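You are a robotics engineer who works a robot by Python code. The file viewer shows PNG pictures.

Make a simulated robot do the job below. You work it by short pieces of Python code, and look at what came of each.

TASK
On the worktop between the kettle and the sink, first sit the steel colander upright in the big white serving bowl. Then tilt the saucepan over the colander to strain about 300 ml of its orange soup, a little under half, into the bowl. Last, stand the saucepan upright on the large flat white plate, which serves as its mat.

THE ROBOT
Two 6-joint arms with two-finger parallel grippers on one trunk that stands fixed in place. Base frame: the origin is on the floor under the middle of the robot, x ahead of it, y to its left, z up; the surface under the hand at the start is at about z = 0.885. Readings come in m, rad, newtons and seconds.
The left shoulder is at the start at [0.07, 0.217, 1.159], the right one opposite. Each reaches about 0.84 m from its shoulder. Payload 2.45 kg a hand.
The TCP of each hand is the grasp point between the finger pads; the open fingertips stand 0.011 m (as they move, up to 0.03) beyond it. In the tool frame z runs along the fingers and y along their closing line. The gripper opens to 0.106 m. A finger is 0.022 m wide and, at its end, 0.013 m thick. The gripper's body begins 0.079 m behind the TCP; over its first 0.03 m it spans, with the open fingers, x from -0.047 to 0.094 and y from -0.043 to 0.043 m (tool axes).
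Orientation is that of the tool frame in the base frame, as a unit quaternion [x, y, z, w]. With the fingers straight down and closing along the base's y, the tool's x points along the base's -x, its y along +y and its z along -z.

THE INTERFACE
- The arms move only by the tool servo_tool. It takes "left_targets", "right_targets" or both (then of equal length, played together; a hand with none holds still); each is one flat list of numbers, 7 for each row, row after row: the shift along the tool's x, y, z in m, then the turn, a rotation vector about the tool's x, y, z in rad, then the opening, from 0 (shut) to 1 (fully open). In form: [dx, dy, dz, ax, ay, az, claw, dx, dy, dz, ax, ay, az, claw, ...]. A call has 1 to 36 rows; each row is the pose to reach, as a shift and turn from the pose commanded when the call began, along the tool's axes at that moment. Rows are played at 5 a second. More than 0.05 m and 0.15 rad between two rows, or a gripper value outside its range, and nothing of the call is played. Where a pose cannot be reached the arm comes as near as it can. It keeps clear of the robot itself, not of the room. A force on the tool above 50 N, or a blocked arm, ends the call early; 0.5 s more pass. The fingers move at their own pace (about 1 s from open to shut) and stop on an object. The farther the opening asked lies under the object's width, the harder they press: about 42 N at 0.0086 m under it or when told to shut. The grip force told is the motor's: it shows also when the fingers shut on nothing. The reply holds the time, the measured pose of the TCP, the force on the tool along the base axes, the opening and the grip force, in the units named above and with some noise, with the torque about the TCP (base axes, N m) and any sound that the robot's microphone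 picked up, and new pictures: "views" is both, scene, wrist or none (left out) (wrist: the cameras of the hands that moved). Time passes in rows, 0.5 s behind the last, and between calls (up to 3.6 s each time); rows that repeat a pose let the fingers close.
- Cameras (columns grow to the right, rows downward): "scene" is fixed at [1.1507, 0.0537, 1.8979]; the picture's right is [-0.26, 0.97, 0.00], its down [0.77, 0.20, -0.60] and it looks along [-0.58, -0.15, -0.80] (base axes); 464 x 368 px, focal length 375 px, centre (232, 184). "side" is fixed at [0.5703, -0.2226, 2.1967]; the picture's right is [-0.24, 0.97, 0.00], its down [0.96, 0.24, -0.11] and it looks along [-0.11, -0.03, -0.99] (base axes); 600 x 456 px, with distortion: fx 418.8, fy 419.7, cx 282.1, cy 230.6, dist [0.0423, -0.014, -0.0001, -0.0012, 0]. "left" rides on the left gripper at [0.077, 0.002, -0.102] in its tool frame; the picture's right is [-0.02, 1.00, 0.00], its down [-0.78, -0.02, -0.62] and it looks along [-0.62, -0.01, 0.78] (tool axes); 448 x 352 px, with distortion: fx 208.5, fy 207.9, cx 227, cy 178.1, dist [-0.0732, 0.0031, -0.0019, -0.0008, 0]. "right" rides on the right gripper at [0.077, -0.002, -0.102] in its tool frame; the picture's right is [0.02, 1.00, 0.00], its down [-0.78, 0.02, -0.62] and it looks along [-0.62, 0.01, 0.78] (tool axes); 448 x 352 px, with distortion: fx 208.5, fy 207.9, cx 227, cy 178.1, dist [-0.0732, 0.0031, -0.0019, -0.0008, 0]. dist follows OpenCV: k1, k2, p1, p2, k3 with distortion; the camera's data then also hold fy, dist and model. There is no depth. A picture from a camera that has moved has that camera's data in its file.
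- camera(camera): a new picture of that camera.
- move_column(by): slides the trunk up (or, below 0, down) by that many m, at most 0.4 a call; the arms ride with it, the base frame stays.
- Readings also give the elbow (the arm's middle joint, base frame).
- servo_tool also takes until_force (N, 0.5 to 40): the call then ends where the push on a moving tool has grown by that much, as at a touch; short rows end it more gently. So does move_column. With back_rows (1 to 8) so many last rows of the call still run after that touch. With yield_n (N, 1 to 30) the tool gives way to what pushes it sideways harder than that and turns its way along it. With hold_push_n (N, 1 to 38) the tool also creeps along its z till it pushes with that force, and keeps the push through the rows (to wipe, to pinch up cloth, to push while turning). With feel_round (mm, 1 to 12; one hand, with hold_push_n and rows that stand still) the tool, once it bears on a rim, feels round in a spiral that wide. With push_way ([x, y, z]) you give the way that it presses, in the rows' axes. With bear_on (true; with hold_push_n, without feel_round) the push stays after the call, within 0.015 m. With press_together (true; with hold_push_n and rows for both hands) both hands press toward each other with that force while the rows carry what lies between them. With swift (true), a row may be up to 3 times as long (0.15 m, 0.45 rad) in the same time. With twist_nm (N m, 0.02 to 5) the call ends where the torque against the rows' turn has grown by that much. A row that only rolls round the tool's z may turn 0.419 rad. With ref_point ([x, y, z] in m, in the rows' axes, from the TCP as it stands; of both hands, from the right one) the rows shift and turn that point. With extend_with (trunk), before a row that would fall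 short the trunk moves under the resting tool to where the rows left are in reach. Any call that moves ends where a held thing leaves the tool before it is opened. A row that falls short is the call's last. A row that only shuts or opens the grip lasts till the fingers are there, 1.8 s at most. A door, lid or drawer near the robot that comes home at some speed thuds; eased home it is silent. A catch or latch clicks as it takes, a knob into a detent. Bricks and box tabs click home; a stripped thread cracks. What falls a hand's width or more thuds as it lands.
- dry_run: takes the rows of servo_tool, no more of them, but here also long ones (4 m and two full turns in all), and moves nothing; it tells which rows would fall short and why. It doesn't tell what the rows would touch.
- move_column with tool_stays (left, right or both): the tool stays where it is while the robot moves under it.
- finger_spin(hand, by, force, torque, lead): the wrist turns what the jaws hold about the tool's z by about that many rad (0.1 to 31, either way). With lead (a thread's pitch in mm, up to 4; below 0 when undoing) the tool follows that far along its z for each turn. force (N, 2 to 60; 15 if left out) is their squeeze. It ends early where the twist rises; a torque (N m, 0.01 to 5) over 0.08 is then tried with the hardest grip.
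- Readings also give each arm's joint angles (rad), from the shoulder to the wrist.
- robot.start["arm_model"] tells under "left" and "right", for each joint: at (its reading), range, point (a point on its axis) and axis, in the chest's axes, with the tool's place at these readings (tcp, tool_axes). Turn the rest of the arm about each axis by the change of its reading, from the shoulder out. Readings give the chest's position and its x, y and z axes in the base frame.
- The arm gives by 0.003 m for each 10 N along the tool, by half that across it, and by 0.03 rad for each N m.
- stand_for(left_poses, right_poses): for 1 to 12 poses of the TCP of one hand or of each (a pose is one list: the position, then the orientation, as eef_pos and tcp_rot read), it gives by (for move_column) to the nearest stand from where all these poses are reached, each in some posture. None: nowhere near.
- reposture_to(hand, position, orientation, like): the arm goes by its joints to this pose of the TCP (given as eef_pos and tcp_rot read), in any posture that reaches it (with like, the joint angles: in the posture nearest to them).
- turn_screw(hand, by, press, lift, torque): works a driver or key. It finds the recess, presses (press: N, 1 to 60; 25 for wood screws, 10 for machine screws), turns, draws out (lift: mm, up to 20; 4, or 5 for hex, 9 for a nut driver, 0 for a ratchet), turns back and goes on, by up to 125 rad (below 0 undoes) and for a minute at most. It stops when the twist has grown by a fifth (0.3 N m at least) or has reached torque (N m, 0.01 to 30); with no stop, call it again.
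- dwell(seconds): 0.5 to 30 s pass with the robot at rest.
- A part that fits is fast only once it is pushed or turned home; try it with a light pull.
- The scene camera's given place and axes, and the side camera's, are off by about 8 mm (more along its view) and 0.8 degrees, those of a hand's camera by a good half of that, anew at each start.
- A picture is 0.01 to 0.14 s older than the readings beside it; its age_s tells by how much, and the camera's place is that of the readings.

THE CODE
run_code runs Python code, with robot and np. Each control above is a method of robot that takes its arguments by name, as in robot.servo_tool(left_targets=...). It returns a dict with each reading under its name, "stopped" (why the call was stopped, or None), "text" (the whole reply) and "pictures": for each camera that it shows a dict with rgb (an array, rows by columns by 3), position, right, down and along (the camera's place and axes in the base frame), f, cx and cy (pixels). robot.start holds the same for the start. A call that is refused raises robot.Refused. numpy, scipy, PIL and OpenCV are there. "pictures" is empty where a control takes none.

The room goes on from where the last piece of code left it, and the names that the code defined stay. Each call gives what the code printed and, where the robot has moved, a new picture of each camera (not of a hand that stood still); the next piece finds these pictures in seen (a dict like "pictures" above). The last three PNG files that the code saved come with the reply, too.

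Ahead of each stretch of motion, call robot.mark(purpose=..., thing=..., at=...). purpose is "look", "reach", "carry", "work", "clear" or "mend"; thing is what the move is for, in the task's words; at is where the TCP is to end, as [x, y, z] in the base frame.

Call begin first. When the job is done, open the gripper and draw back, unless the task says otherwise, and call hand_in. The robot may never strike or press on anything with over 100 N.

Request:
begin()

```text
The code runs in /workdir/runs/start0.
t: 0.0
left_eef_pos: [0.4022, 0.3376, 1.0745]
left_tcp_rot: [0.0, 1.0, 0.0, 0.001]
left_ft_force: [0.2, -0.1, 0.9]
left_torque: [0.02, -0.01, 0.01]
left_width: 0.106
left_grip_force: 0.1
left_joint angles: [0.005, 2.4, 0.0, 2.039, 2.344, -1.236, 0.328]
left_elbow: [0.0956, 0.4183, 1.3797]
right_eef_pos: [0.2997, -0.462, 1.2632]
right_tcp_rot: [0.0, 1.0, 0.0, 0.0]
right_ft_force: [-0.1, 0.3, 0.3]
right_torque: [0.01, 0.02, -0.01]
right_width: 0.1059
right_grip_force: 0.1
right_joint angles: [0.492, 2.197, 0.0, 1.653, 2.231, -2.012, 0.073]
right_elbow: [0.0139, -0.4596, 1.325]
trunk travel left (down, up): [-0.632, 0.308]
chest position: [0.0018, -0.0011, 1.1589]
chest axes: [[1.0, 0.0002, -0.0016], [-0.0002, 1.0, 0.0004], [0.0016, -0.0004, 1.0]]
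at 0 s; pictures: scene, right, left, side
```

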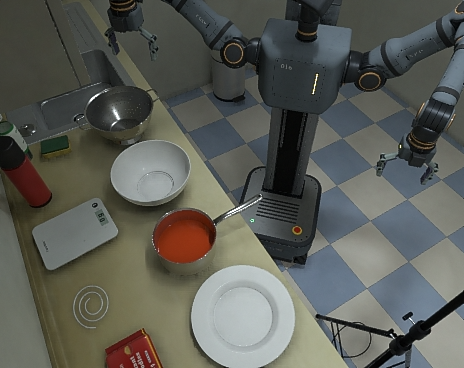

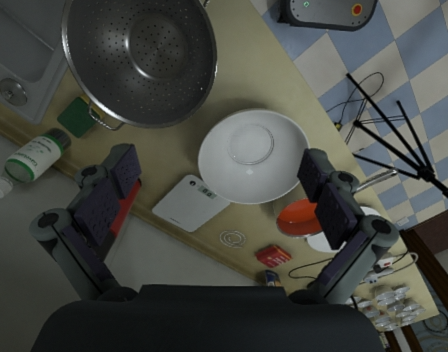

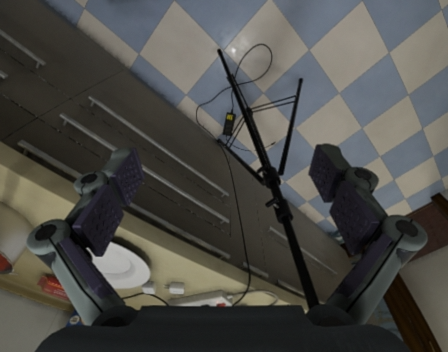

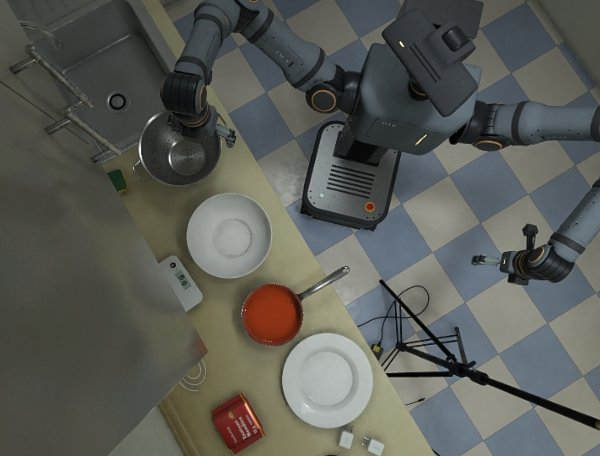

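```python
import cv2, json
from PIL import Image
print(robot.start.keys())
for k,v in robot.start['pictures'].items():
    print(k,{a:b for a,b in v.items() if a!='rgb'})
print(robot.start['arm_model'])
def up(img,name,box=None,s=3):
    if box is not None:
        img=img[box[1]:box[3],box[0]:box[2]]
    Image.fromarray(cv2.resize(img,None,fx=s,fy=s,interpolation=cv2.INTER_CUBIC)).save(name)
P0=robot.start['pictures']
up(P0['scene']['rgb'],'a.png',s=3)
up(P0['side']['rgb'],'b.png',s=2.5)
up(P0['right']['rgb'],'c.png',s=3)
```

```text
dict_keys(['stopped', 'text', 't', 'left_eef_pos', 'left_tcp_rot', 'left_ft_force', 'left_torque', 'left_width', 'left_grip_force', 'left_joint angles', 'left_elbow', 'right_eef_pos', 'right_tcp_rot', 'right_ft_force', 'right_torque', 'right_width', 'right_grip_force', 'right_joint angles', 'right_elbow', 'trunk travel left (down, up)', 'chest position', 'chest axes', 'pictures', 'arm_model'])
scene {'position': array([1.1507, 0.0537, 1.8979]), 'right': array([-0.2562,  0.9666,  0.    ]), 'down': array([ 0.7697,  0.204 , -0.605 ]), 'along': array([-0.5848, -0.155 , -0.7963]), 'f': 375.1, 'cx': 232.0, 'cy': 184.0, 'age_s': 0.114}
right {'position': array([ 0.2245, -0.4637,  1.3676]), 'right': array([-2.450e-02,  9.997e-01, -9.000e-04]), 'down': array([0.7832, 0.0198, 0.6215]), 'along': array([ 0.6213,  0.0145, -0.7835]), 'f': 208.5, 'cx': 227.0, 'cy': 178.1, 'fy': 207.9, 'dist': array([-0.0732,  0.0031, -0.0019, -0.0008,  0.    ]), 'model': 'radial', 'age_s': 0.04}
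left {'position': array([0.3248, 0.3388, 1.1781]), 'right': array([2.110e-02, 9.998e-01, 6.000e-04]), 'down': array([ 0.7831, -0.017 ,  0.6216]), 'along': array([ 0.6214, -0.0127, -0.7833]), 'f': 208.5, 'cx': 227.0, 'cy': 178.1, 'fy': 207.9, 'dist': array([-0.0732,  0.0031, -0.0019, -0.0008,  0.    ]), 'model': 'radial', 'age_s': 0.024}
side {'position': array([ 0.5703, -0.2226,  2.1967]), 'right': array([-0.2397,  0.9708,  0.    ]), 'down': array([ 0.9645,  0.2382, -0.1138]), 'along': array([-0.1105, -0.0273, -0.9935]), 'f': 418.8, 'cx': 282.1, 'cy': 230.6, 'fy': 419.7, 'dist': array([ 0.0423, -0.014 , -0.0001, -0.0012,  0.    ]), 'model': 'radial', 'age_s': 0.078}
{'left': {'at': [0.00576, 2.39983, 0.0, 2.03889, 2.34468, -1.23622, 0.32865], 'range': [[-1.15192, 2.96706], [-0.40143, 2.56563], [0.0, 0.0], [0.03491, 2.51327], [-2.86234, 2.86234], [-2.00713, 0.95993], [-3.00197, 3.00197]], 'point': [[0.0681, 0.1481, 0.0005], [0.0681, 0.2171, 0.0005], [0.0677, 0.2775, 0.0663], [0.0961, 0.4183, 0.22], [0.2016, 0.4046, 0.2059], [0.3978, 0.3378, 0.1345], [0.3979, 0.3378, 0.0795]], 'axis': [[0.0, -1.0, 0.0004], [1.0, 0.0, 0.0074], [0.0, 0.0, 0.0], [0.005, 0.737, -0.6758], [-0.8948, 0.3049, 0.326], [-0.3227, -0.9465, -0.0005], [-0.0025, 0.0003, 1.0]], 'slides': [False, False, False, False, False, False, False], 'tcp': [0.3984, 0.3377, -0.0825], 'tool_axes': [[-1.0, 0.0, -0.0025], [0.0, 1.0, -0.0003], [0.0025, -0.0003, -1.0]]}, 'right': {'at': [0.49183, 2.19772, 0.0, 1.65283, 2.23036, -2.01236, 0.07278], 'range': [[-1.15192, 2.96706], [-0.40143, 2.56563], [0.0, 0.0], [0.03491, 2.51327], [-2.86234, 2.86234], [-2.00713, 0.95993], [-3.00197, 3.00197]], 'point': [[0.0681, -0.1472, 0.0006], [0.0681, -0.2162, 0.0006], [0.0433, -0.2885, 0.0468], [0.0115, -0.4572, 0.1685], [0.0983, -0.4742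, 0.2292], [0.2958, -0.4596, 0.3234], [0.2959, -0.4596, 0.2684]], 'axis': [[0.0, -1.0, 0.0004], [-0.8807, -0.0002, -0.4736], [0.0, 0.0, 0.0], [-0.3835, 0.587, 0.713], [0.9005, 0.0666, 0.4296], [0.0732, -0.9973, 0.0011], [0.0026, -0.0009, -1.0]], 'slides': [False, False, False, False, False, False, False], 'tcp': [0.2963, -0.4598, 0.1064], 'tool_axes': [[-1.0, -0.0005, -0.0026], [-0.0005, 1.0, -0.0009], [0.0026, -0.0009, -1.0]]}}
at 0 s; pictures: a.png, b.png, c.png
```

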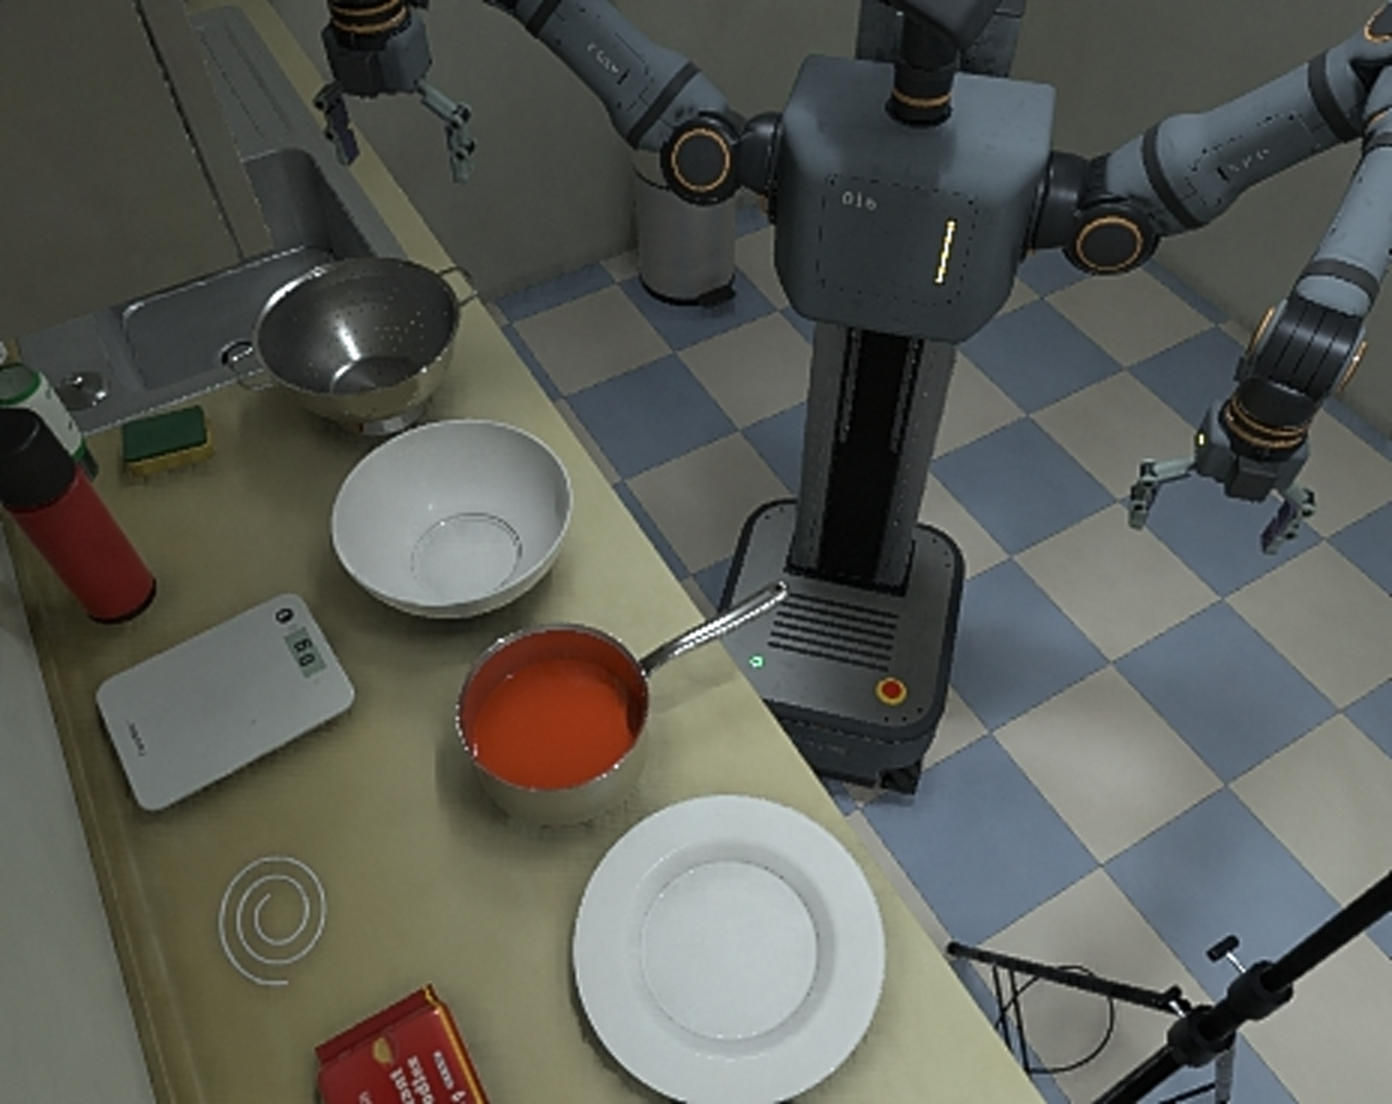

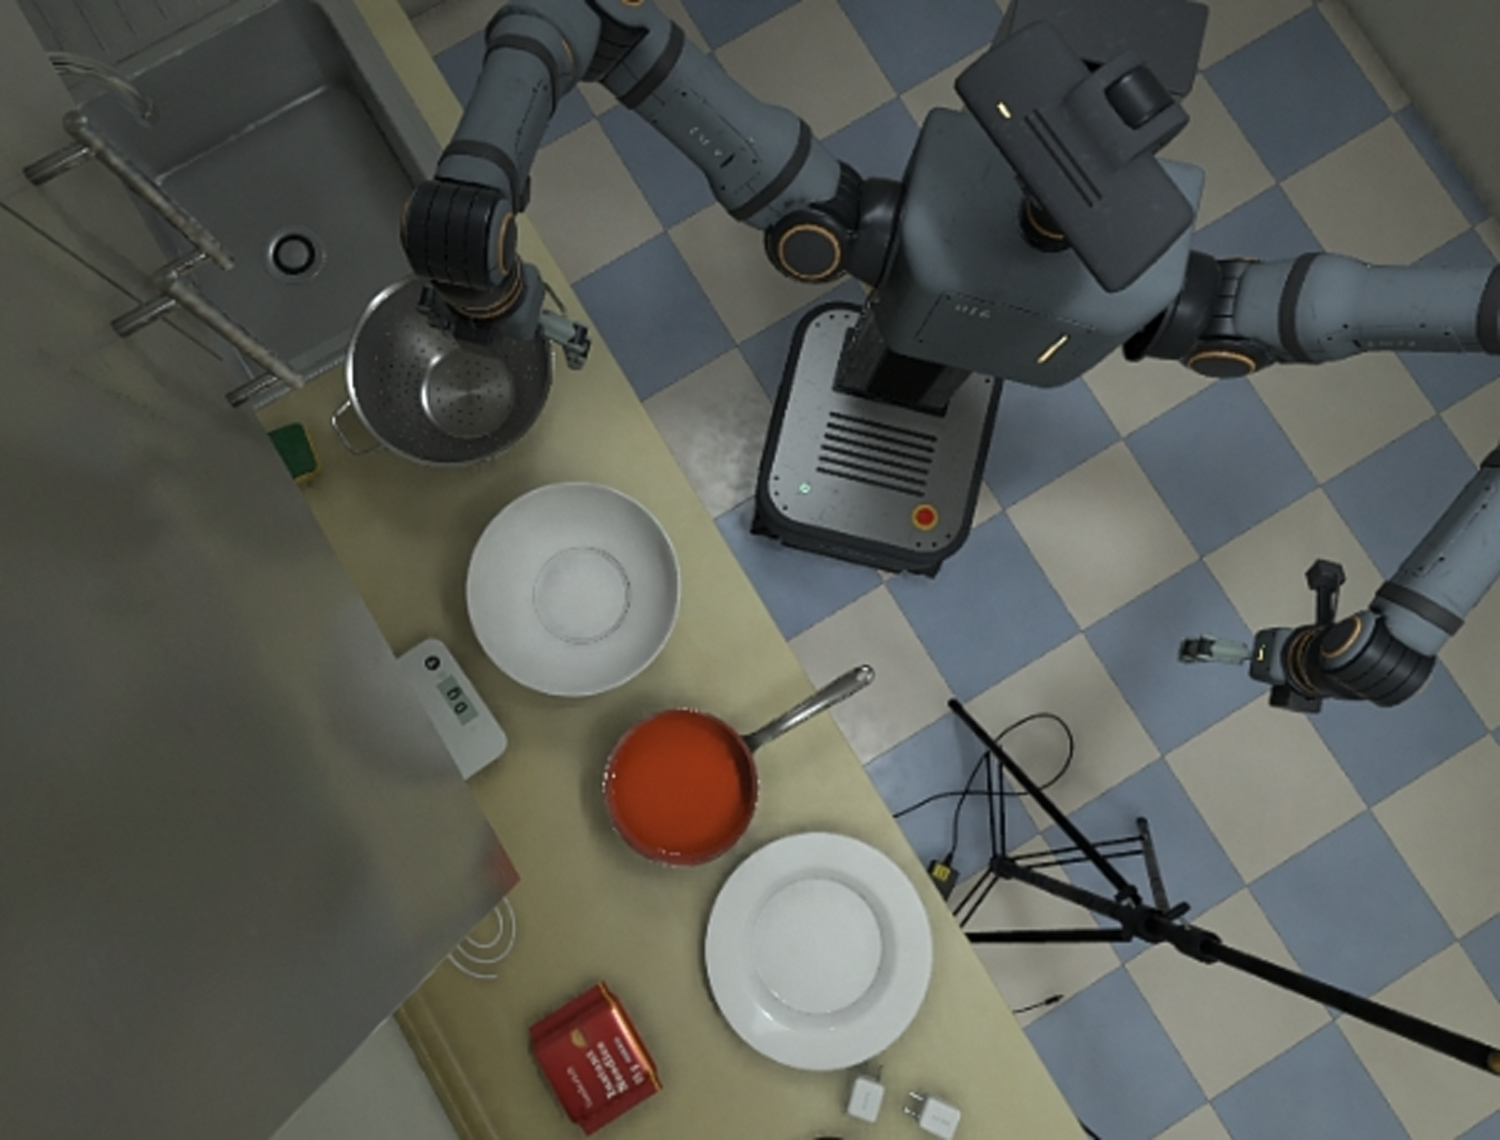

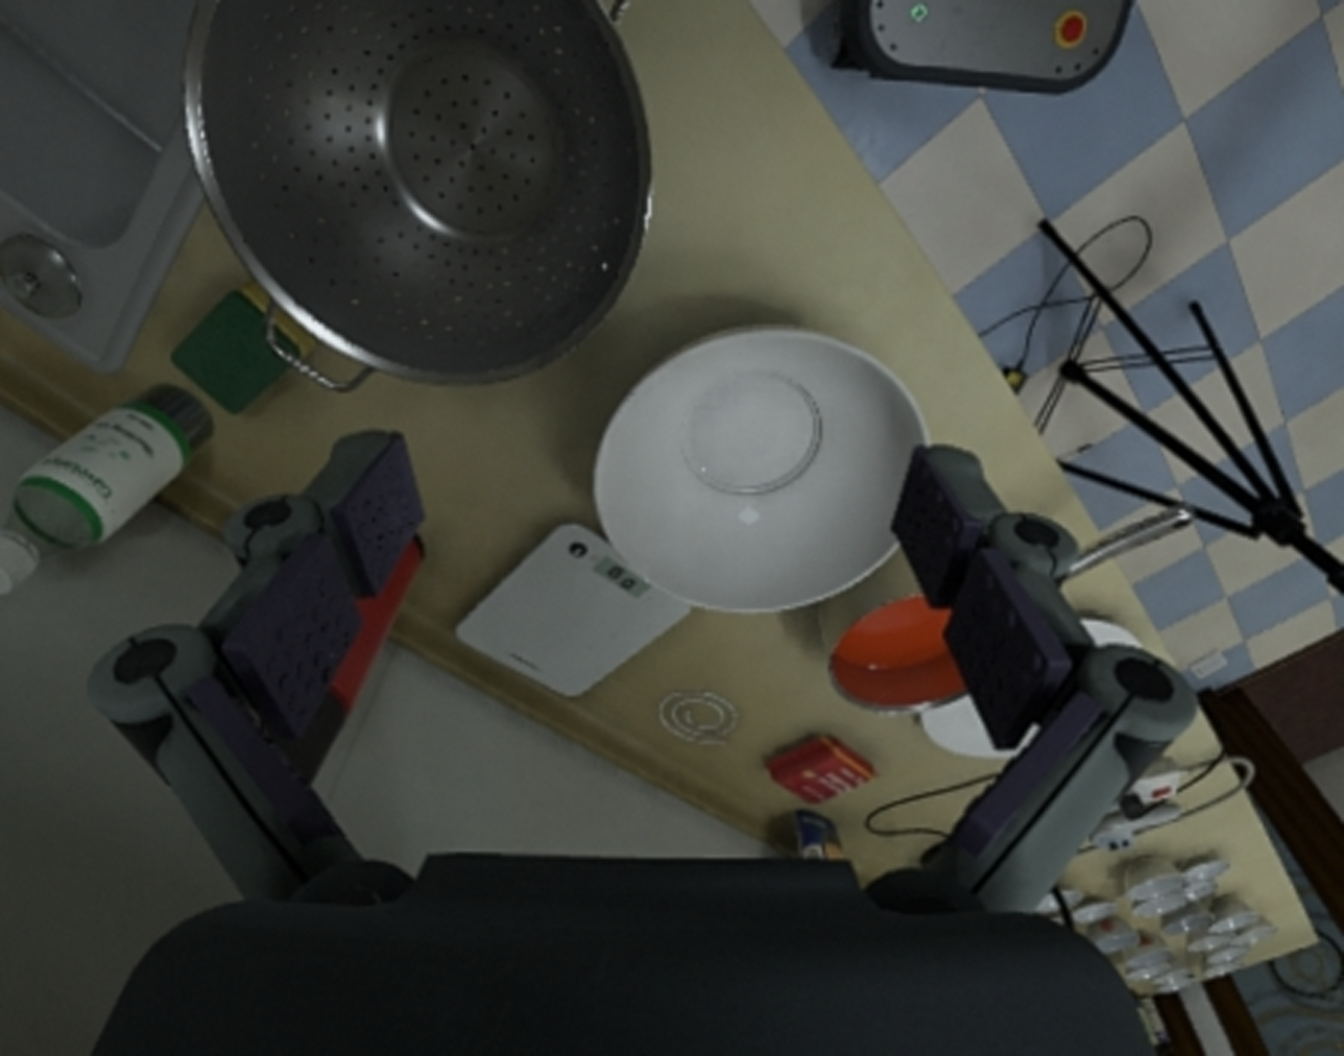

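```python
from scipy.spatial.transform import Rotation as Rot
from scipy.optimize import least_squares
def Kd(c):
    K=np.array([[c['f'],0,c['cx']],[0,c.get('fy',c['f']),c['cy']],[0,0,1.]])
    return K,np.array(c.get('dist',np.zeros(5)),float)
def Rc(c): return np.array([c['right'],c['down'],c['along']],float)
def proj(c,P):
    P=np.atleast_2d(P).astype(float)
    q=(P-c['position'])@Rc(c).T
    K,d=Kd(c)
    x=q[:,0]/q[:,2];y=q[:,1]/q[:,2];r2=x*x+y*y
    f=1+d[0]*r2+d[1]*r2**2+d[4]*r2**3
    xd=x*f+2*d[2]*x*y+d[3]*(r2+2*x*x); yd=y*f+d[2]*(r2+2*y*y)+2*d[3]*x*y
    return np.c_[K[0,0]*xd+K[0,2],K[1,1]*yd+K[1,2]]
def ray(c,uv):
    K,d=Kd(c)
    uv=np.atleast_2d(uv).astype(float)
    n=cv2.undistortPointsIter(uv.reshape(-1,1,2),K,d,None,None,(cv2.TERM_CRITERIA_COUNT|cv2.TERM_CRITERIA_EPS,50,1e-9)).reshape(-1,2)
    r=np.c_[n,np.ones(len(n))]@Rc(c)
    return r/np.linalg.norm(r,axis=1)[:,None]
def onz(c,uv,z):
    r=ray(c,uv); t=(z-c['position'][2])/r[:,2]
    return c['position']+r*t[:,None]
def tri(obs):
    A=np.zeros((3,3));b=np.zeros(3)
    for c,uv in obs:
        r=ray(c,uv)[0];M=np.eye(3)-np.outer(r,r);A+=M;b+=M@c['position']
    p=np.linalg.solve(A,b)
    return p,[np.round(proj(c,p)[0]-uv,1) for c,uv in obs]
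def avgcam(name,n=6):
    ims=[]
    for i in range(n):
        c=robot.camera(camera=name)['pictures'][name]; ims.append(c['rgb'].astype(float))
    c=dict(c); c['rgb']=np.clip(np.mean(ims,0)+.5,0,255).astype(np.uint8); return c
A0={k:avgcam(k) for k in ['scene','side','right','left']}
def crop(c,name,box,s=6,pts=None,grid=10,gain=1.0):
    img=c['rgb'][box[1]:box[3],box[0]:box[2]]
    img=np.clip(img.astype(float)*gain,0,255).astype(np.uint8)
    im=cv2.resize(img,None,fx=s,fy=s,interpolation=cv2.INTER_CUBIC)
    f=lambda u,v:(int(round((u-box[0]+.5)*s-.5)),int(round((v-box[1]+.5)*s-.5)))
    if grid:
        for u in range((box[0]//grid+1)*grid,box[2],grid):
            x,_=f(u,0); cv2.line(im,(x,0),(x,8),(255,255,0),1); 
            if u%(2*grid)==0: cv2.putText(im,str(u),(x-12,20),0,0.4,(255,255,0),1)
        for v in range((box[1]//grid+1)*grid,box[3],grid):
            _,y=f(0,v); cv2.line(im,(0,y),(8,y),(255,255,0),1)
            if v%(2*grid)==0: cv2.putText(im,str(v),(10,y+4),0,0.4,(255,255,0),1)
    if pts is not None:
        cols=[(0,255,0),(0,255,255),(255,0,255),(255,255,0),(80,80,255),(255,128,0)]
        for i,pp in enumerate(pts):
            for u,v in np.atleast_2d(pp):
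                if np.isfinite(u) and abs(u)<5000 and abs(v)<5000: cv2.circle(im,f(u,v),1,cols[i%6],-1)
    Image.fromarray(im).save(name)
crop(A0['scene'],'a.png',(70,70,210,215),7)
crop(A0['scene'],'b.png',(135,180,305,368),6)
crop(A0['side'],'c.png',(175,180,385,435),5)
print(robot.camera(camera='side')['text'])
```

```text
taken
at 0 s; pictures: a.png, b.png, c.png
```

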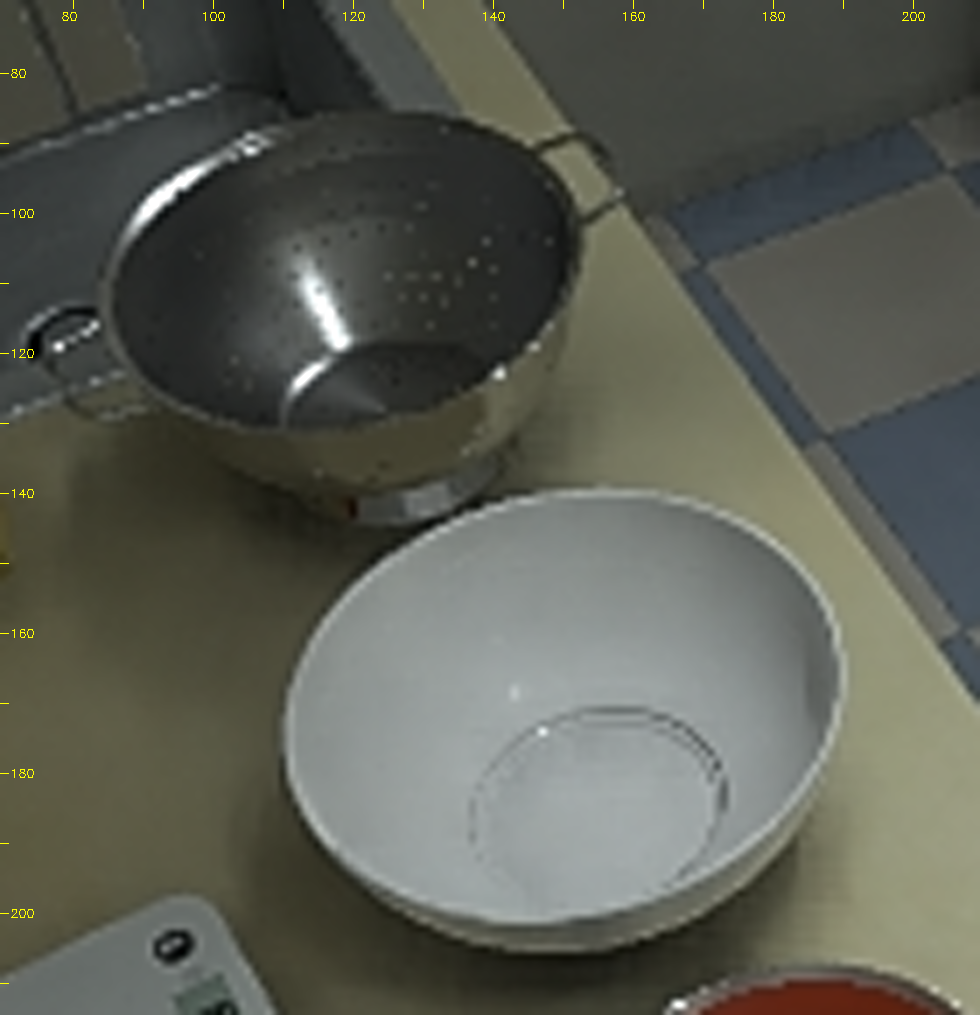

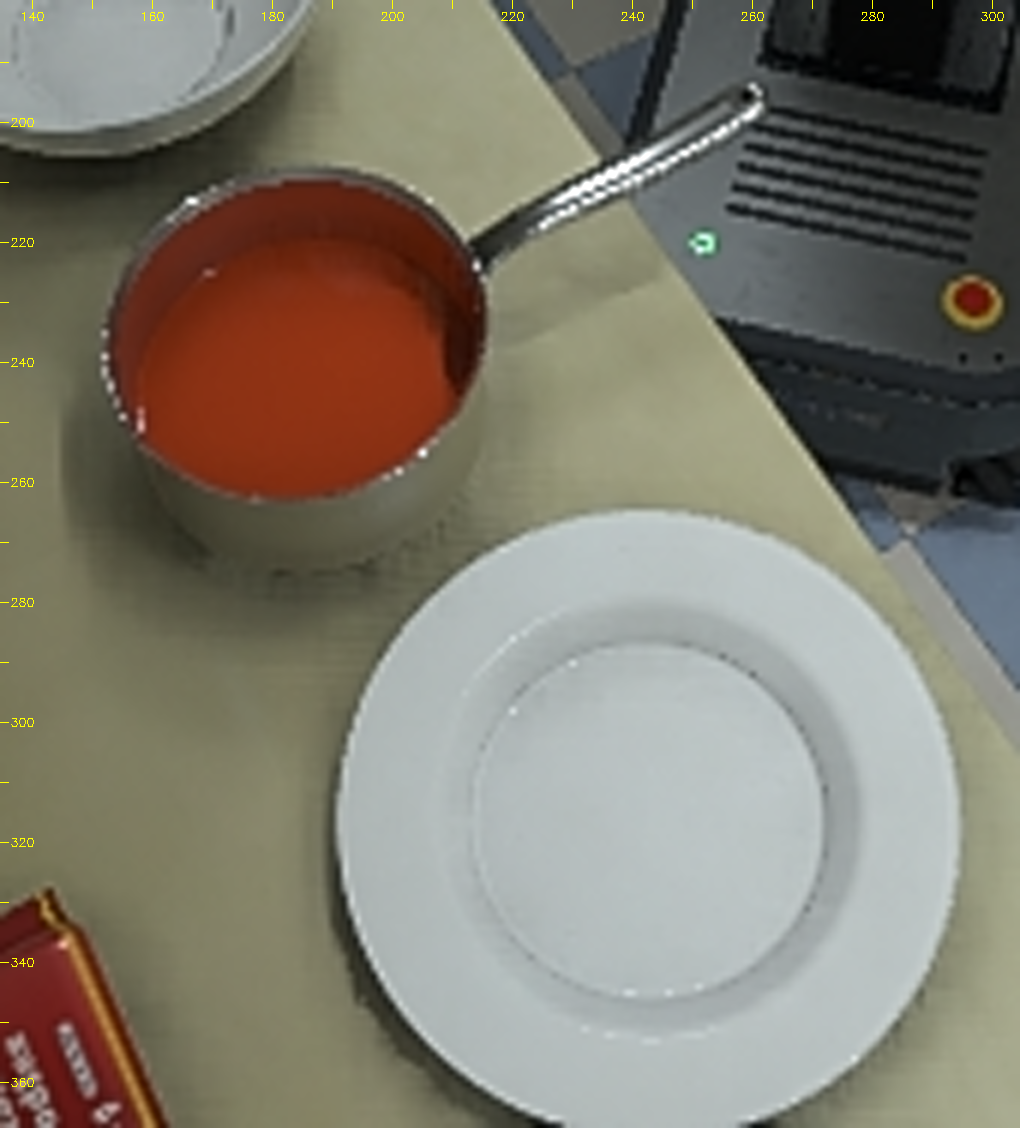

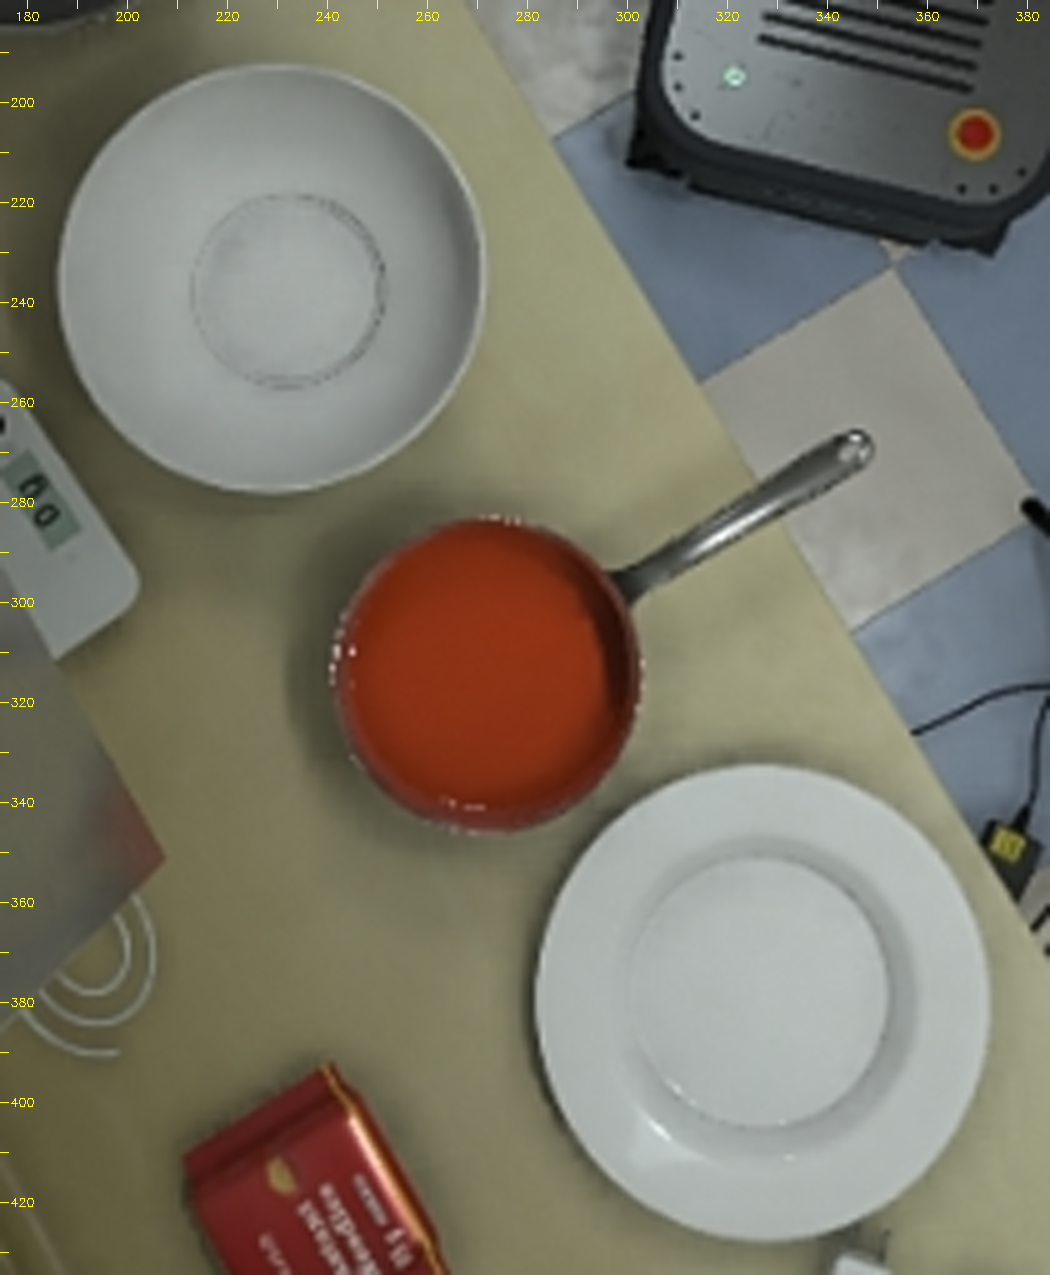

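```python
crop(A0['side'],'a.png',(120,85,250,200),8,gain=1.3)
crop(A0['right'],'b.png',(50,0,230,145),6,gain=1.6)
crop(A0['right'],'c.png',(185,95,410,260),5,gain=1.3)
```

```text
at 0 s; pictures: a.png, b.png, c.png
```

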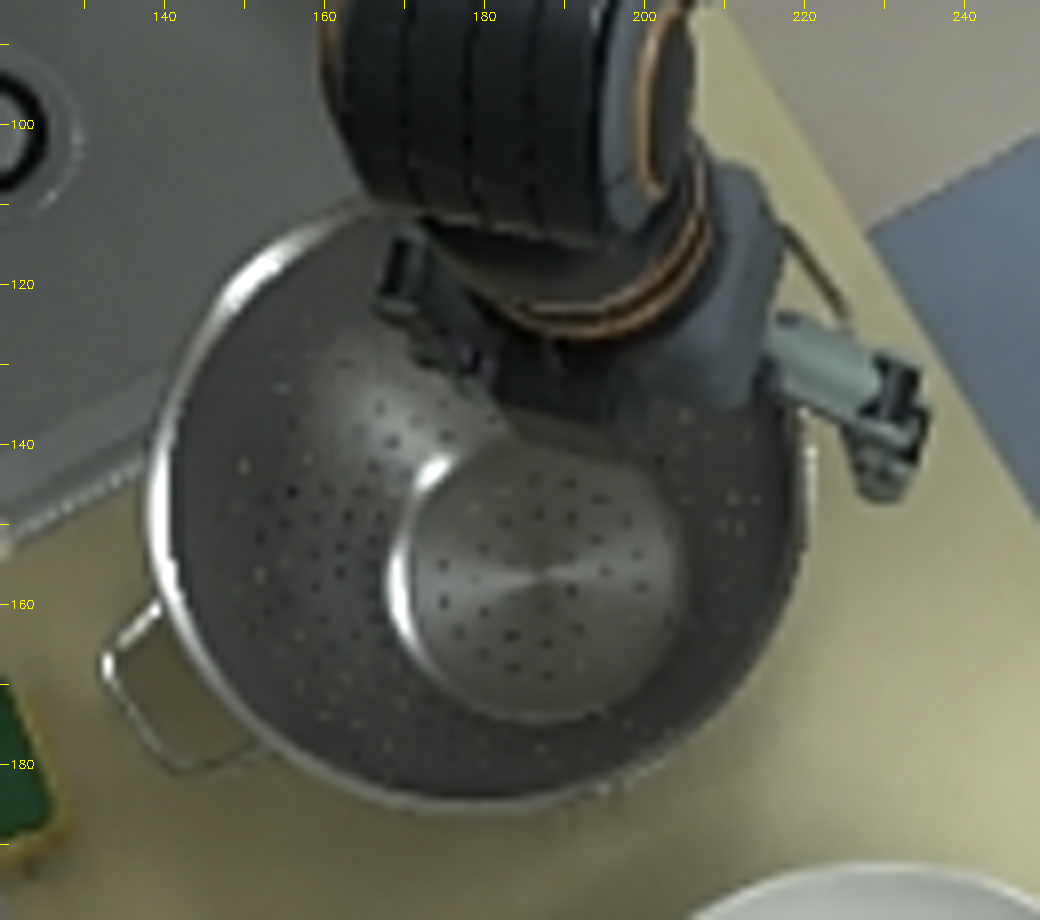

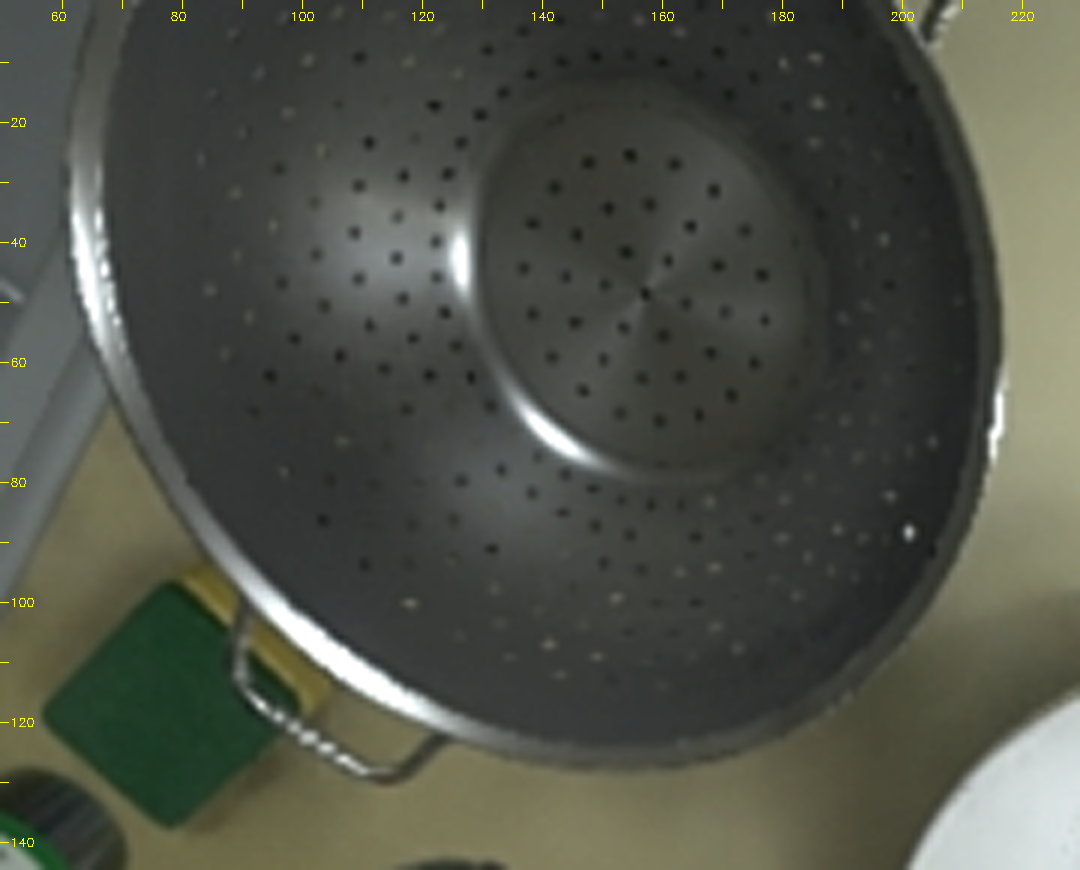

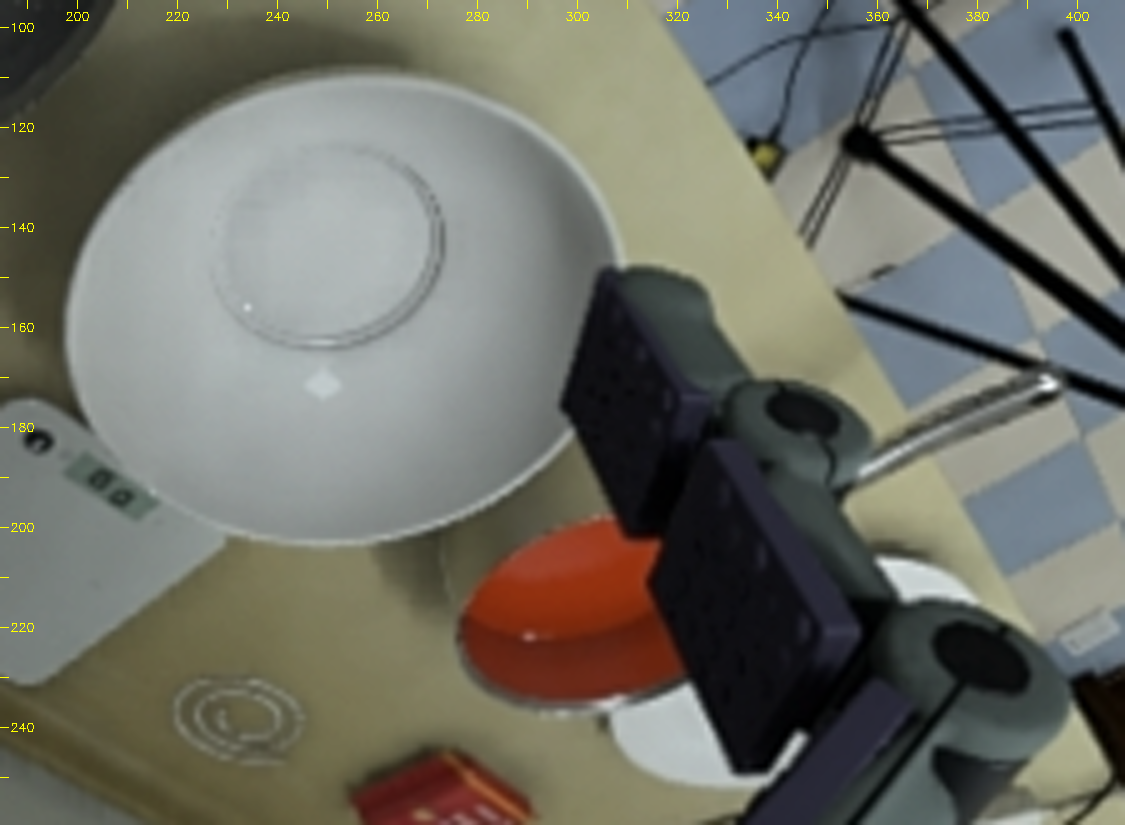

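```python
def U(pts,box,s): 
    p=np.atleast_2d(np.array(pts,float)); return (p+.5)/s-.5+np.array(box[:2])
sa=((70,70),7); sb=((135,180),6); dc=((175,180),5); da=((120,85),8); rb=((50,0),6); rc=((185,95),5)
circ={
'col':{'scene':U([(99,300),(115,245),(160,185),(250,131),(380,109),(480,124),(550,168),(582,240),(560,315),(500,378),(400,420),(290,433),(180,408),(120,360)],*sa),
       'side':U([(146,500),(165,380),(225,275),(330,210),(165,610),(235,725),(350,795),(480,815),(620,788),(730,710),(800,590),(816,470)],*da),
       'right':U([(88,20),(68,150),(72,280),(110,410),(180,530),(270,635),(400,722),(520,762),(640,772),(780,738),(890,655),(970,530),(1004,400),(995,250),(955,110)],*rb)},
'colb':{'side':U([(400,580),(430,470),(420,660),(540,718),(650,675),(688,580),(660,490)],*da),
       'right':U([(460,260),(480,170),(540,100),(630,80),(740,130),(825,270),(815,390),(750,465),(660,480),(550,430),(490,360)],*rb),
       'scene':U([(285,410),(305,372),(345,347),(410,340),(475,360)],*sa)},
'bowl':{'scene':U([(283,735),(300,660),(370,563),(470,508),(600,487),(720,505),(810,570),(846,670),(820,765),(740,855),(640,908),(520,925),(400,900),(315,830)],*sa),
        'side':U([(58,275),(85,175),(170,90),(275,63),(380,92),(460,175),(487,275),(460,382),(380,465),(272,494),(165,465),(87,385)],*dc),
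        'right':U([(65,330),(90,235),(170,135),(270,83),(370,70),(480,95),(570,160),(620,245),(570,440),(470,512),(330,547),(220,530),(130,480),(80,405)],*rc)},
'bowlb':{'scene':U([(470,820),(492,765),(545,722),(615,707),(690,730),(726,790),(705,858),(500,885)],*sa),
        'side':U([(191,290),(220,222),(290,193),(357,220),(386,288),(358,360),(290,388),(220,360)],*dc),
        'right':U([(213,250),(250,175),(340,142),(415,172),(444,240),(410,315),(320,349),(245,322)],*rc)},
'pan':{'scene':U([(102,350),(120,275),(190,197),(300,166),(400,183),(465,240),(490,320),(470,400),(423,457),(350,495),(265,504),(180,480),(120,420)],*sb),
       'side':U([(330,668),(350,595),(410,535),(495,515),(570,540),(645,670),(625,755),(560,815),(475,834),(400,808),(350,755)],*dc),
       'right':U([(456,640),(475,590),(530,543),(600,517),(475,685),(560,714),(660,697)],*rc)},
'soup':{'scene':U([(140,400),(160,325),(210,273),(300,240),(380,252)],*sb),
        'right':U([(475,612),(530,637),(590,636),(640,622)],*rc),
        'side':U([(352,650),(352,690),(450,802),(480,807),(560,785)],*dc)},
'plate':{'scene':U([(337,820),(370,690),(470,570),(640,508),(800,555),(920,680),(961,830),(930,970),(850,1070),(740,1125),(560,1120),(440,1050),(360,930)],*sb),
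        'side':U([(535,1000),(565,885),(650,795),(762,764),(880,797),(962,890),(990,1000),(960,1122),(878,1210),(762,1242),(648,1208),(565,1118)],*dc),
        'right':U([(610,720),(640,762),(720,786),(900,558),(965,590)],*rc)},
'plateb':{'scene':U([(473,820),(513,711),(573,664),(650,642),(755,675),(826,790),(800,915),(700,988),(630,993),(520,935)],*sb),
        'side':U([(630,990),(680,885),(765,857),(850,895),(889,990),(850,1090),(760,1127),(680,1090)],*dc)},
}
pts={
'hole':{'scene':U((748,96),*sb),'side':U((855,447),*dc),'right':U((1047,380),*rc)},
'colc':{'scene':U((385,412),*sa),'side':U((543,578),*da),'right':U((646,293),*rb)},
'estop':{'scene':U((972,298),*sb),'side':U((975,133),*dc),'right':U((1071,28),(0,0),3)},
'led':{'scene':U((703,243),*sb),'side':U((735,76),*dc),'right':U((919,12),(0,0),3)},
'btn':{'scene':U((173,946),*sa),'side':U((432,663),(0,0),2.5),'right':U((38,441),*rc)},
'tri':{'side':U((1000,866),(0,0),2.5),'right':U((860,143),*rc),'left':np.array([[222.,141.]])},
'tip':{'side':U((953,703),(0,0),2.5),'right':U((1066,35),*rc),'scene':U((953,947),(0,0),3),'left':np.array([[219.3,50.5]])},
}
names=['scene','side','right','left']
def adj(c,p):
    c=dict(c); R=Rot.from_rotvec(p[3:]).as_matrix()
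    c['position']=c['position']+p[:3]
    for k in ['right','down','along']: c[k]=R@c[k]
    return c
def circ3(p,n=360):
    a=np.linspace(0,2*np.pi,n,endpoint=False); return np.c_[p[0]+p[3]*np.cos(a),p[1]+p[3]*np.sin(a),np.full(n,p[2])]
def cres(c,uv,p):
    q=onz(c,uv,p[2]); d=q[:,:2]-p[:2]; a=np.arctan2(d[:,1],d[:,0])
    f=lambda a:proj(c,np.c_[p[0]+p[3]*np.cos(a),p[1]+p[3]*np.sin(a),np.full(len(a),p[2])])
    u=f(a); t=f(a+1e-3)-u; t/=np.linalg.norm(t,axis=1)[:,None]
    e=uv-u; return e[:,0]*t[:,1]-e[:,1]*t[:,0]
x0=[np.zeros(24)]
for k,v in circ.items():
    q=onz(A0['side'],v['side'],0.95); x0.append([*q[:,:2].mean(0),0.95,0.08])
for k,v in pts.items(): x0.append(tri([(A0[n],u[0]) for n,u in v.items()])[0])
x0=np.concatenate(x0)
def unpack(x):
    C={n:adj(A0[n],x[6*i:6*i+6]) for i,n in enumerate(names)}
    cs={k:x[24+4*i:28+4*i] for i,k in enumerate(circ)}
    o=24+4*len(circ)
    ps={k:x[o+3*i:o+3*i+3] for i,k in enumerate(pts)}
    return C,cs,ps
def res(x):
    C,cs,ps=unpack(x); r=[]
    for i,n in enumerate(names):
        s=1 if i<2 else .55
        r+= [x[6*i:6*i+3]/(.006*s), x[6*i+3:6*i+6]/(.009*s)]
    for k,v in circ.items():
        for n,uv in v.items(): r.append(cres(C[n],uv,cs[k])/.6)
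    for k,v in pts.items():
        for n,uv in v.items(): r.append((proj(C[n],ps[k])-uv).ravel()/.7)
    return np.concatenate(r)
s=least_squares(res,x0,loss='soft_l1')
C,cs,ps=unpack(s.x); XB=s.x
sd=np.sqrt(np.diag(np.linalg.inv(s.jac.T@s.jac)))
np.set_printoptions(precision=4,suppress=True,linewidth=150)
print(s.x[:24].reshape(4,6), np.sqrt(np.mean(s.fun**2)))
_,sc,sp=unpack(sd)
for k in cs: print(k,cs[k],sc[k])
for k in ps: print(k,ps[k],sp[k],[(n,np.round(proj(C[n],ps[k])-uv,1)) for n,uv in pts[k].items()])
crop(C['scene'],'a.png',(60,70,310,368),4,pts=[circ3(p,90) for p in cs.values()])
```

```text
[[-0.003  -0.0067 -0.0016 -0.0023 -0.005  -0.0048]
 [ 0.0026 -0.0023  0.005   0.0102 -0.0008  0.0005]
 [-0.0001  0.0017  0.0005  0.0058  0.0019  0.0043]
 [ 0.0002  0.0005 -0.0012  0.0006 -0.0014  0.001 ]] 5.066966264335634
col [ 0.2736 -0.5947  1.009   0.1204] [0.0035 0.0043 0.0045 0.001 ]
colb [ 0.2731 -0.5944  0.9038  0.0588] [0.0036 0.0046 0.0058 0.0007]
bowl [ 0.4874 -0.3931  0.9834  0.1256] [0.0033 0.0038 0.0046 0.0008]
bowlb [ 0.4874 -0.3927  0.8968  0.0605] [0.0034 0.004  0.0051 0.0006]
pan [ 0.6797 -0.2161  0.9763  0.0901] [0.0037 0.0039 0.0048 0.0006]
soup [ 0.6806 -0.2166  0.9213  0.0813] [0.0039 0.0041 0.0055 0.0013]
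plate [ 0.8298 -0.0099  0.9077  0.1353] [0.0044 0.0045 0.0057 0.0009]
plateb [ 0.8285 -0.0089  0.8887  0.0778] [0.0044 0.0045 0.0061 0.0007]
hole [ 0.5009 -0.0398  0.9769] [0.0038 0.004  0.0053] [('scene', array([[0.1, 0.2]])), ('side', array([[-0. , -0.4]])), ('right', array([[-0. ,  0.2]]))]
colc [ 0.2732 -0.5946  0.903 ] [0.0037 0.0048 0.0065] [('scene', array([[1. , 0.2]])), ('side', array([[-0.1, -0.4]])), ('right', array([[-0.2,  0.3]]))]
estop [0.1446 0.115  0.2482] [0.0061 0.006  0.0129] [('scene', array([[-0.3,  0.2]])), ('side', array([[ 0. , -0.1]])), ('right', array([[ 0.2, -0. ]]))]
led [ 0.145  -0.1167  0.2431] [0.0058 0.0058 0.013 ] [('scene', array([[-0.4,  0.1]])), ('side', array([[ 0.2, -0.1]])), ('right', array([[ 0.1, -0. ]]))]
btn [ 0.6133 -0.5496  0.9014] [0.0039 0.0046 0.0056] [('scene', array([[0. , 0.1]])), ('side', array([[-0.1, -0.1]])), ('right', array([[0.1, 0.1]]))]
tri [0.7471 0.3105 0.3239] [0.0071 0.0059 0.0221] [('side', array([[-12.4,   0.2]])), ('right', array([[ 1. , 16.2]])), ('left', array([[ 0.2, -7.6]]))]
tip [0.4624 0.3001 0.0215] [0.0072 0.0059 0.0214] [('side', array([[0.8, 0.2]])), ('right', array([[-48.8, -26.8]])), ('scene', array([[ 0.3, -0.5]])), ('left', array([[-0.1,  2.3]]))]
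Traceback (most recent call last):
  File "code4", line 81, in <module>
    crop(C['scene'],'a.png',(60,70,310,368),4,pts=[circ3(p,90) for p in cs.values()])
    ~~~~^^^^^^^^^^^^^^^^^^^^^^^^^^^^^^^^^^^^^^^^^^^^^^^^^^^^^^^^^^^^^^^^^^^^^^^^^^^^^
  File "code2", line 52, in crop
    for u,v in np.atleast_2d(pp):
        ^^^
ValueError: too many values to unpack (expected 2)
at 0 s; pictures: none, as the robot has not moved
```

```python
pts['tri'].pop('left'); pts['tip']['right']=U((1045,226),(0,0),3)
x0=XB.copy()
for i,(k,v) in enumerate(pts.items()): x0[24+4*len(circ)+3*i:][:3]=tri([(A0[n],u[0]) for n,u in v.items()])[0]
s=least_squares(res,x0,loss='soft_l1')
C,cs,ps=unpack(s.x); XB=s.x
print(s.x[:24].reshape(4,6), np.sqrt(np.mean(s.fun**2)))
for k in cs: print(k,cs[k])
for k in ps: print(k,ps[k],[(n,np.round(proj(C[n],ps[k])-uv,1)) for n,uv in pts[k].items()])
print('tri in left',proj(C['left'],ps['tri']))
# worktop edge
for n,uv in [('side',U([(463,0),(1050,958)],*dc)),('scene',U([(490,0),(1020,755)],*sb)),('right',U([(750,0),(1200,690)],(0,0),3))]:
    q=onz(C[n],uv,.885); d=q[1]-q[0]; a=np.arctan2(d[1],d[0]); print(n,q,np.degrees(a),q[:,:2]@[np.sin(a),-np.cos(a)])
crop(C['scene'],'a.png',(60,70,310,368),4,pts=[proj(C['scene'],circ3(p,90)) for p in cs.values()])
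crop(C['left'],'b.png',(0,0,448,352),3,gain=1.6,grid=20)
crop(C['scene'],'c.png',(365,90,464,195),9,gain=1.5,pts=[proj(C['scene'],np.array(robot.start['left_eef_pos'])+[[0,0,0],[0,.053,-.011],[0,-.053,-.011]])])
```

```text
[[-0.0031 -0.0032 -0.0017 -0.0037 -0.0058 -0.0034]
 [ 0.0026 -0.0019  0.0056  0.0101  0.0001  0.0024]
 [-0.0011  0.0012 -0.0009  0.0047  0.0038  0.0057]
 [ 0.0012  0.0003  0.0001  0.0007 -0.0039  0.0002]] 0.6134032122232256
col [ 0.2722 -0.5961  1.0062  0.1209]
colb [ 0.2716 -0.5959  0.9003  0.059 ]
bowl [ 0.4864 -0.3935  0.9802  0.1259]
bowlb [ 0.4863 -0.3931  0.8932  0.0607]
pan [ 0.679  -0.2156  0.9727  0.0904]
soup [ 0.6798 -0.2162  0.9172  0.0817]
plate [ 0.8292 -0.0084  0.9032  0.1359]
plateb [ 0.8279 -0.0075  0.8842  0.0781]
hole [ 0.4994 -0.039   0.9733] [('scene', array([[0. , 0.2]])), ('side', array([[-0. , -0.4]])), ('right', array([[-0. ,  0.2]]))]
colc [ 0.2717 -0.5962  0.8996] [('scene', array([[1. , 0.2]])), ('side', array([[-0. , -0.4]])), ('right', array([[-0.2,  0.3]]))]
estop [0.1405 0.1158 0.24  ] [('scene', array([[-0.1,  0.1]])), ('side', array([[ 0. , -0.1]])), ('right', array([[0.1, 0. ]]))]
led [ 0.1411 -0.1169  0.2348] [('scene', array([[-0.2,  0. ]])), ('side', array([[ 0.2, -0.1]])), ('right', array([[-0.,  0.]]))]
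btn [ 0.6129 -0.5504  0.898 ] [('scene', array([[0.1, 0.1]])), ('side', array([[-0.1, -0.2]])), ('right', array([[0. , 0.1]]))]
tri [0.7532 0.4476 0.0547] [('side', array([[-0.,  0.]])), ('right', array([[ 0., -0.]]))]
tip [0.4595 0.3005 0.0036] [('side', array([[0. , 0.2]])), ('right', array([[ 0. , -0.4]])), ('scene', array([[-0.1, -0.1]])), ('left', array([[0.1, 0.2]]))]
tri in left [[247.9712 111.202 ]]
side [[ 0.2787 -0.3339  0.885 ]
 [ 0.767   0.1585  0.885 ]] 45.24236524426009 [0.433 0.433]
scene [[ 0.4079 -0.2036  0.885 ]
 [ 0.7622  0.1478  0.885 ]] 44.763704567154186 [0.4318 0.4318]
right [[ 0.1884 -0.4202  0.885 ]
 [ 0.8479  0.2481  0.885 ]] 45.38400635510219 [0.4292 0.4292]
at 0 s; pictures: a.png, b.png, c.png
```

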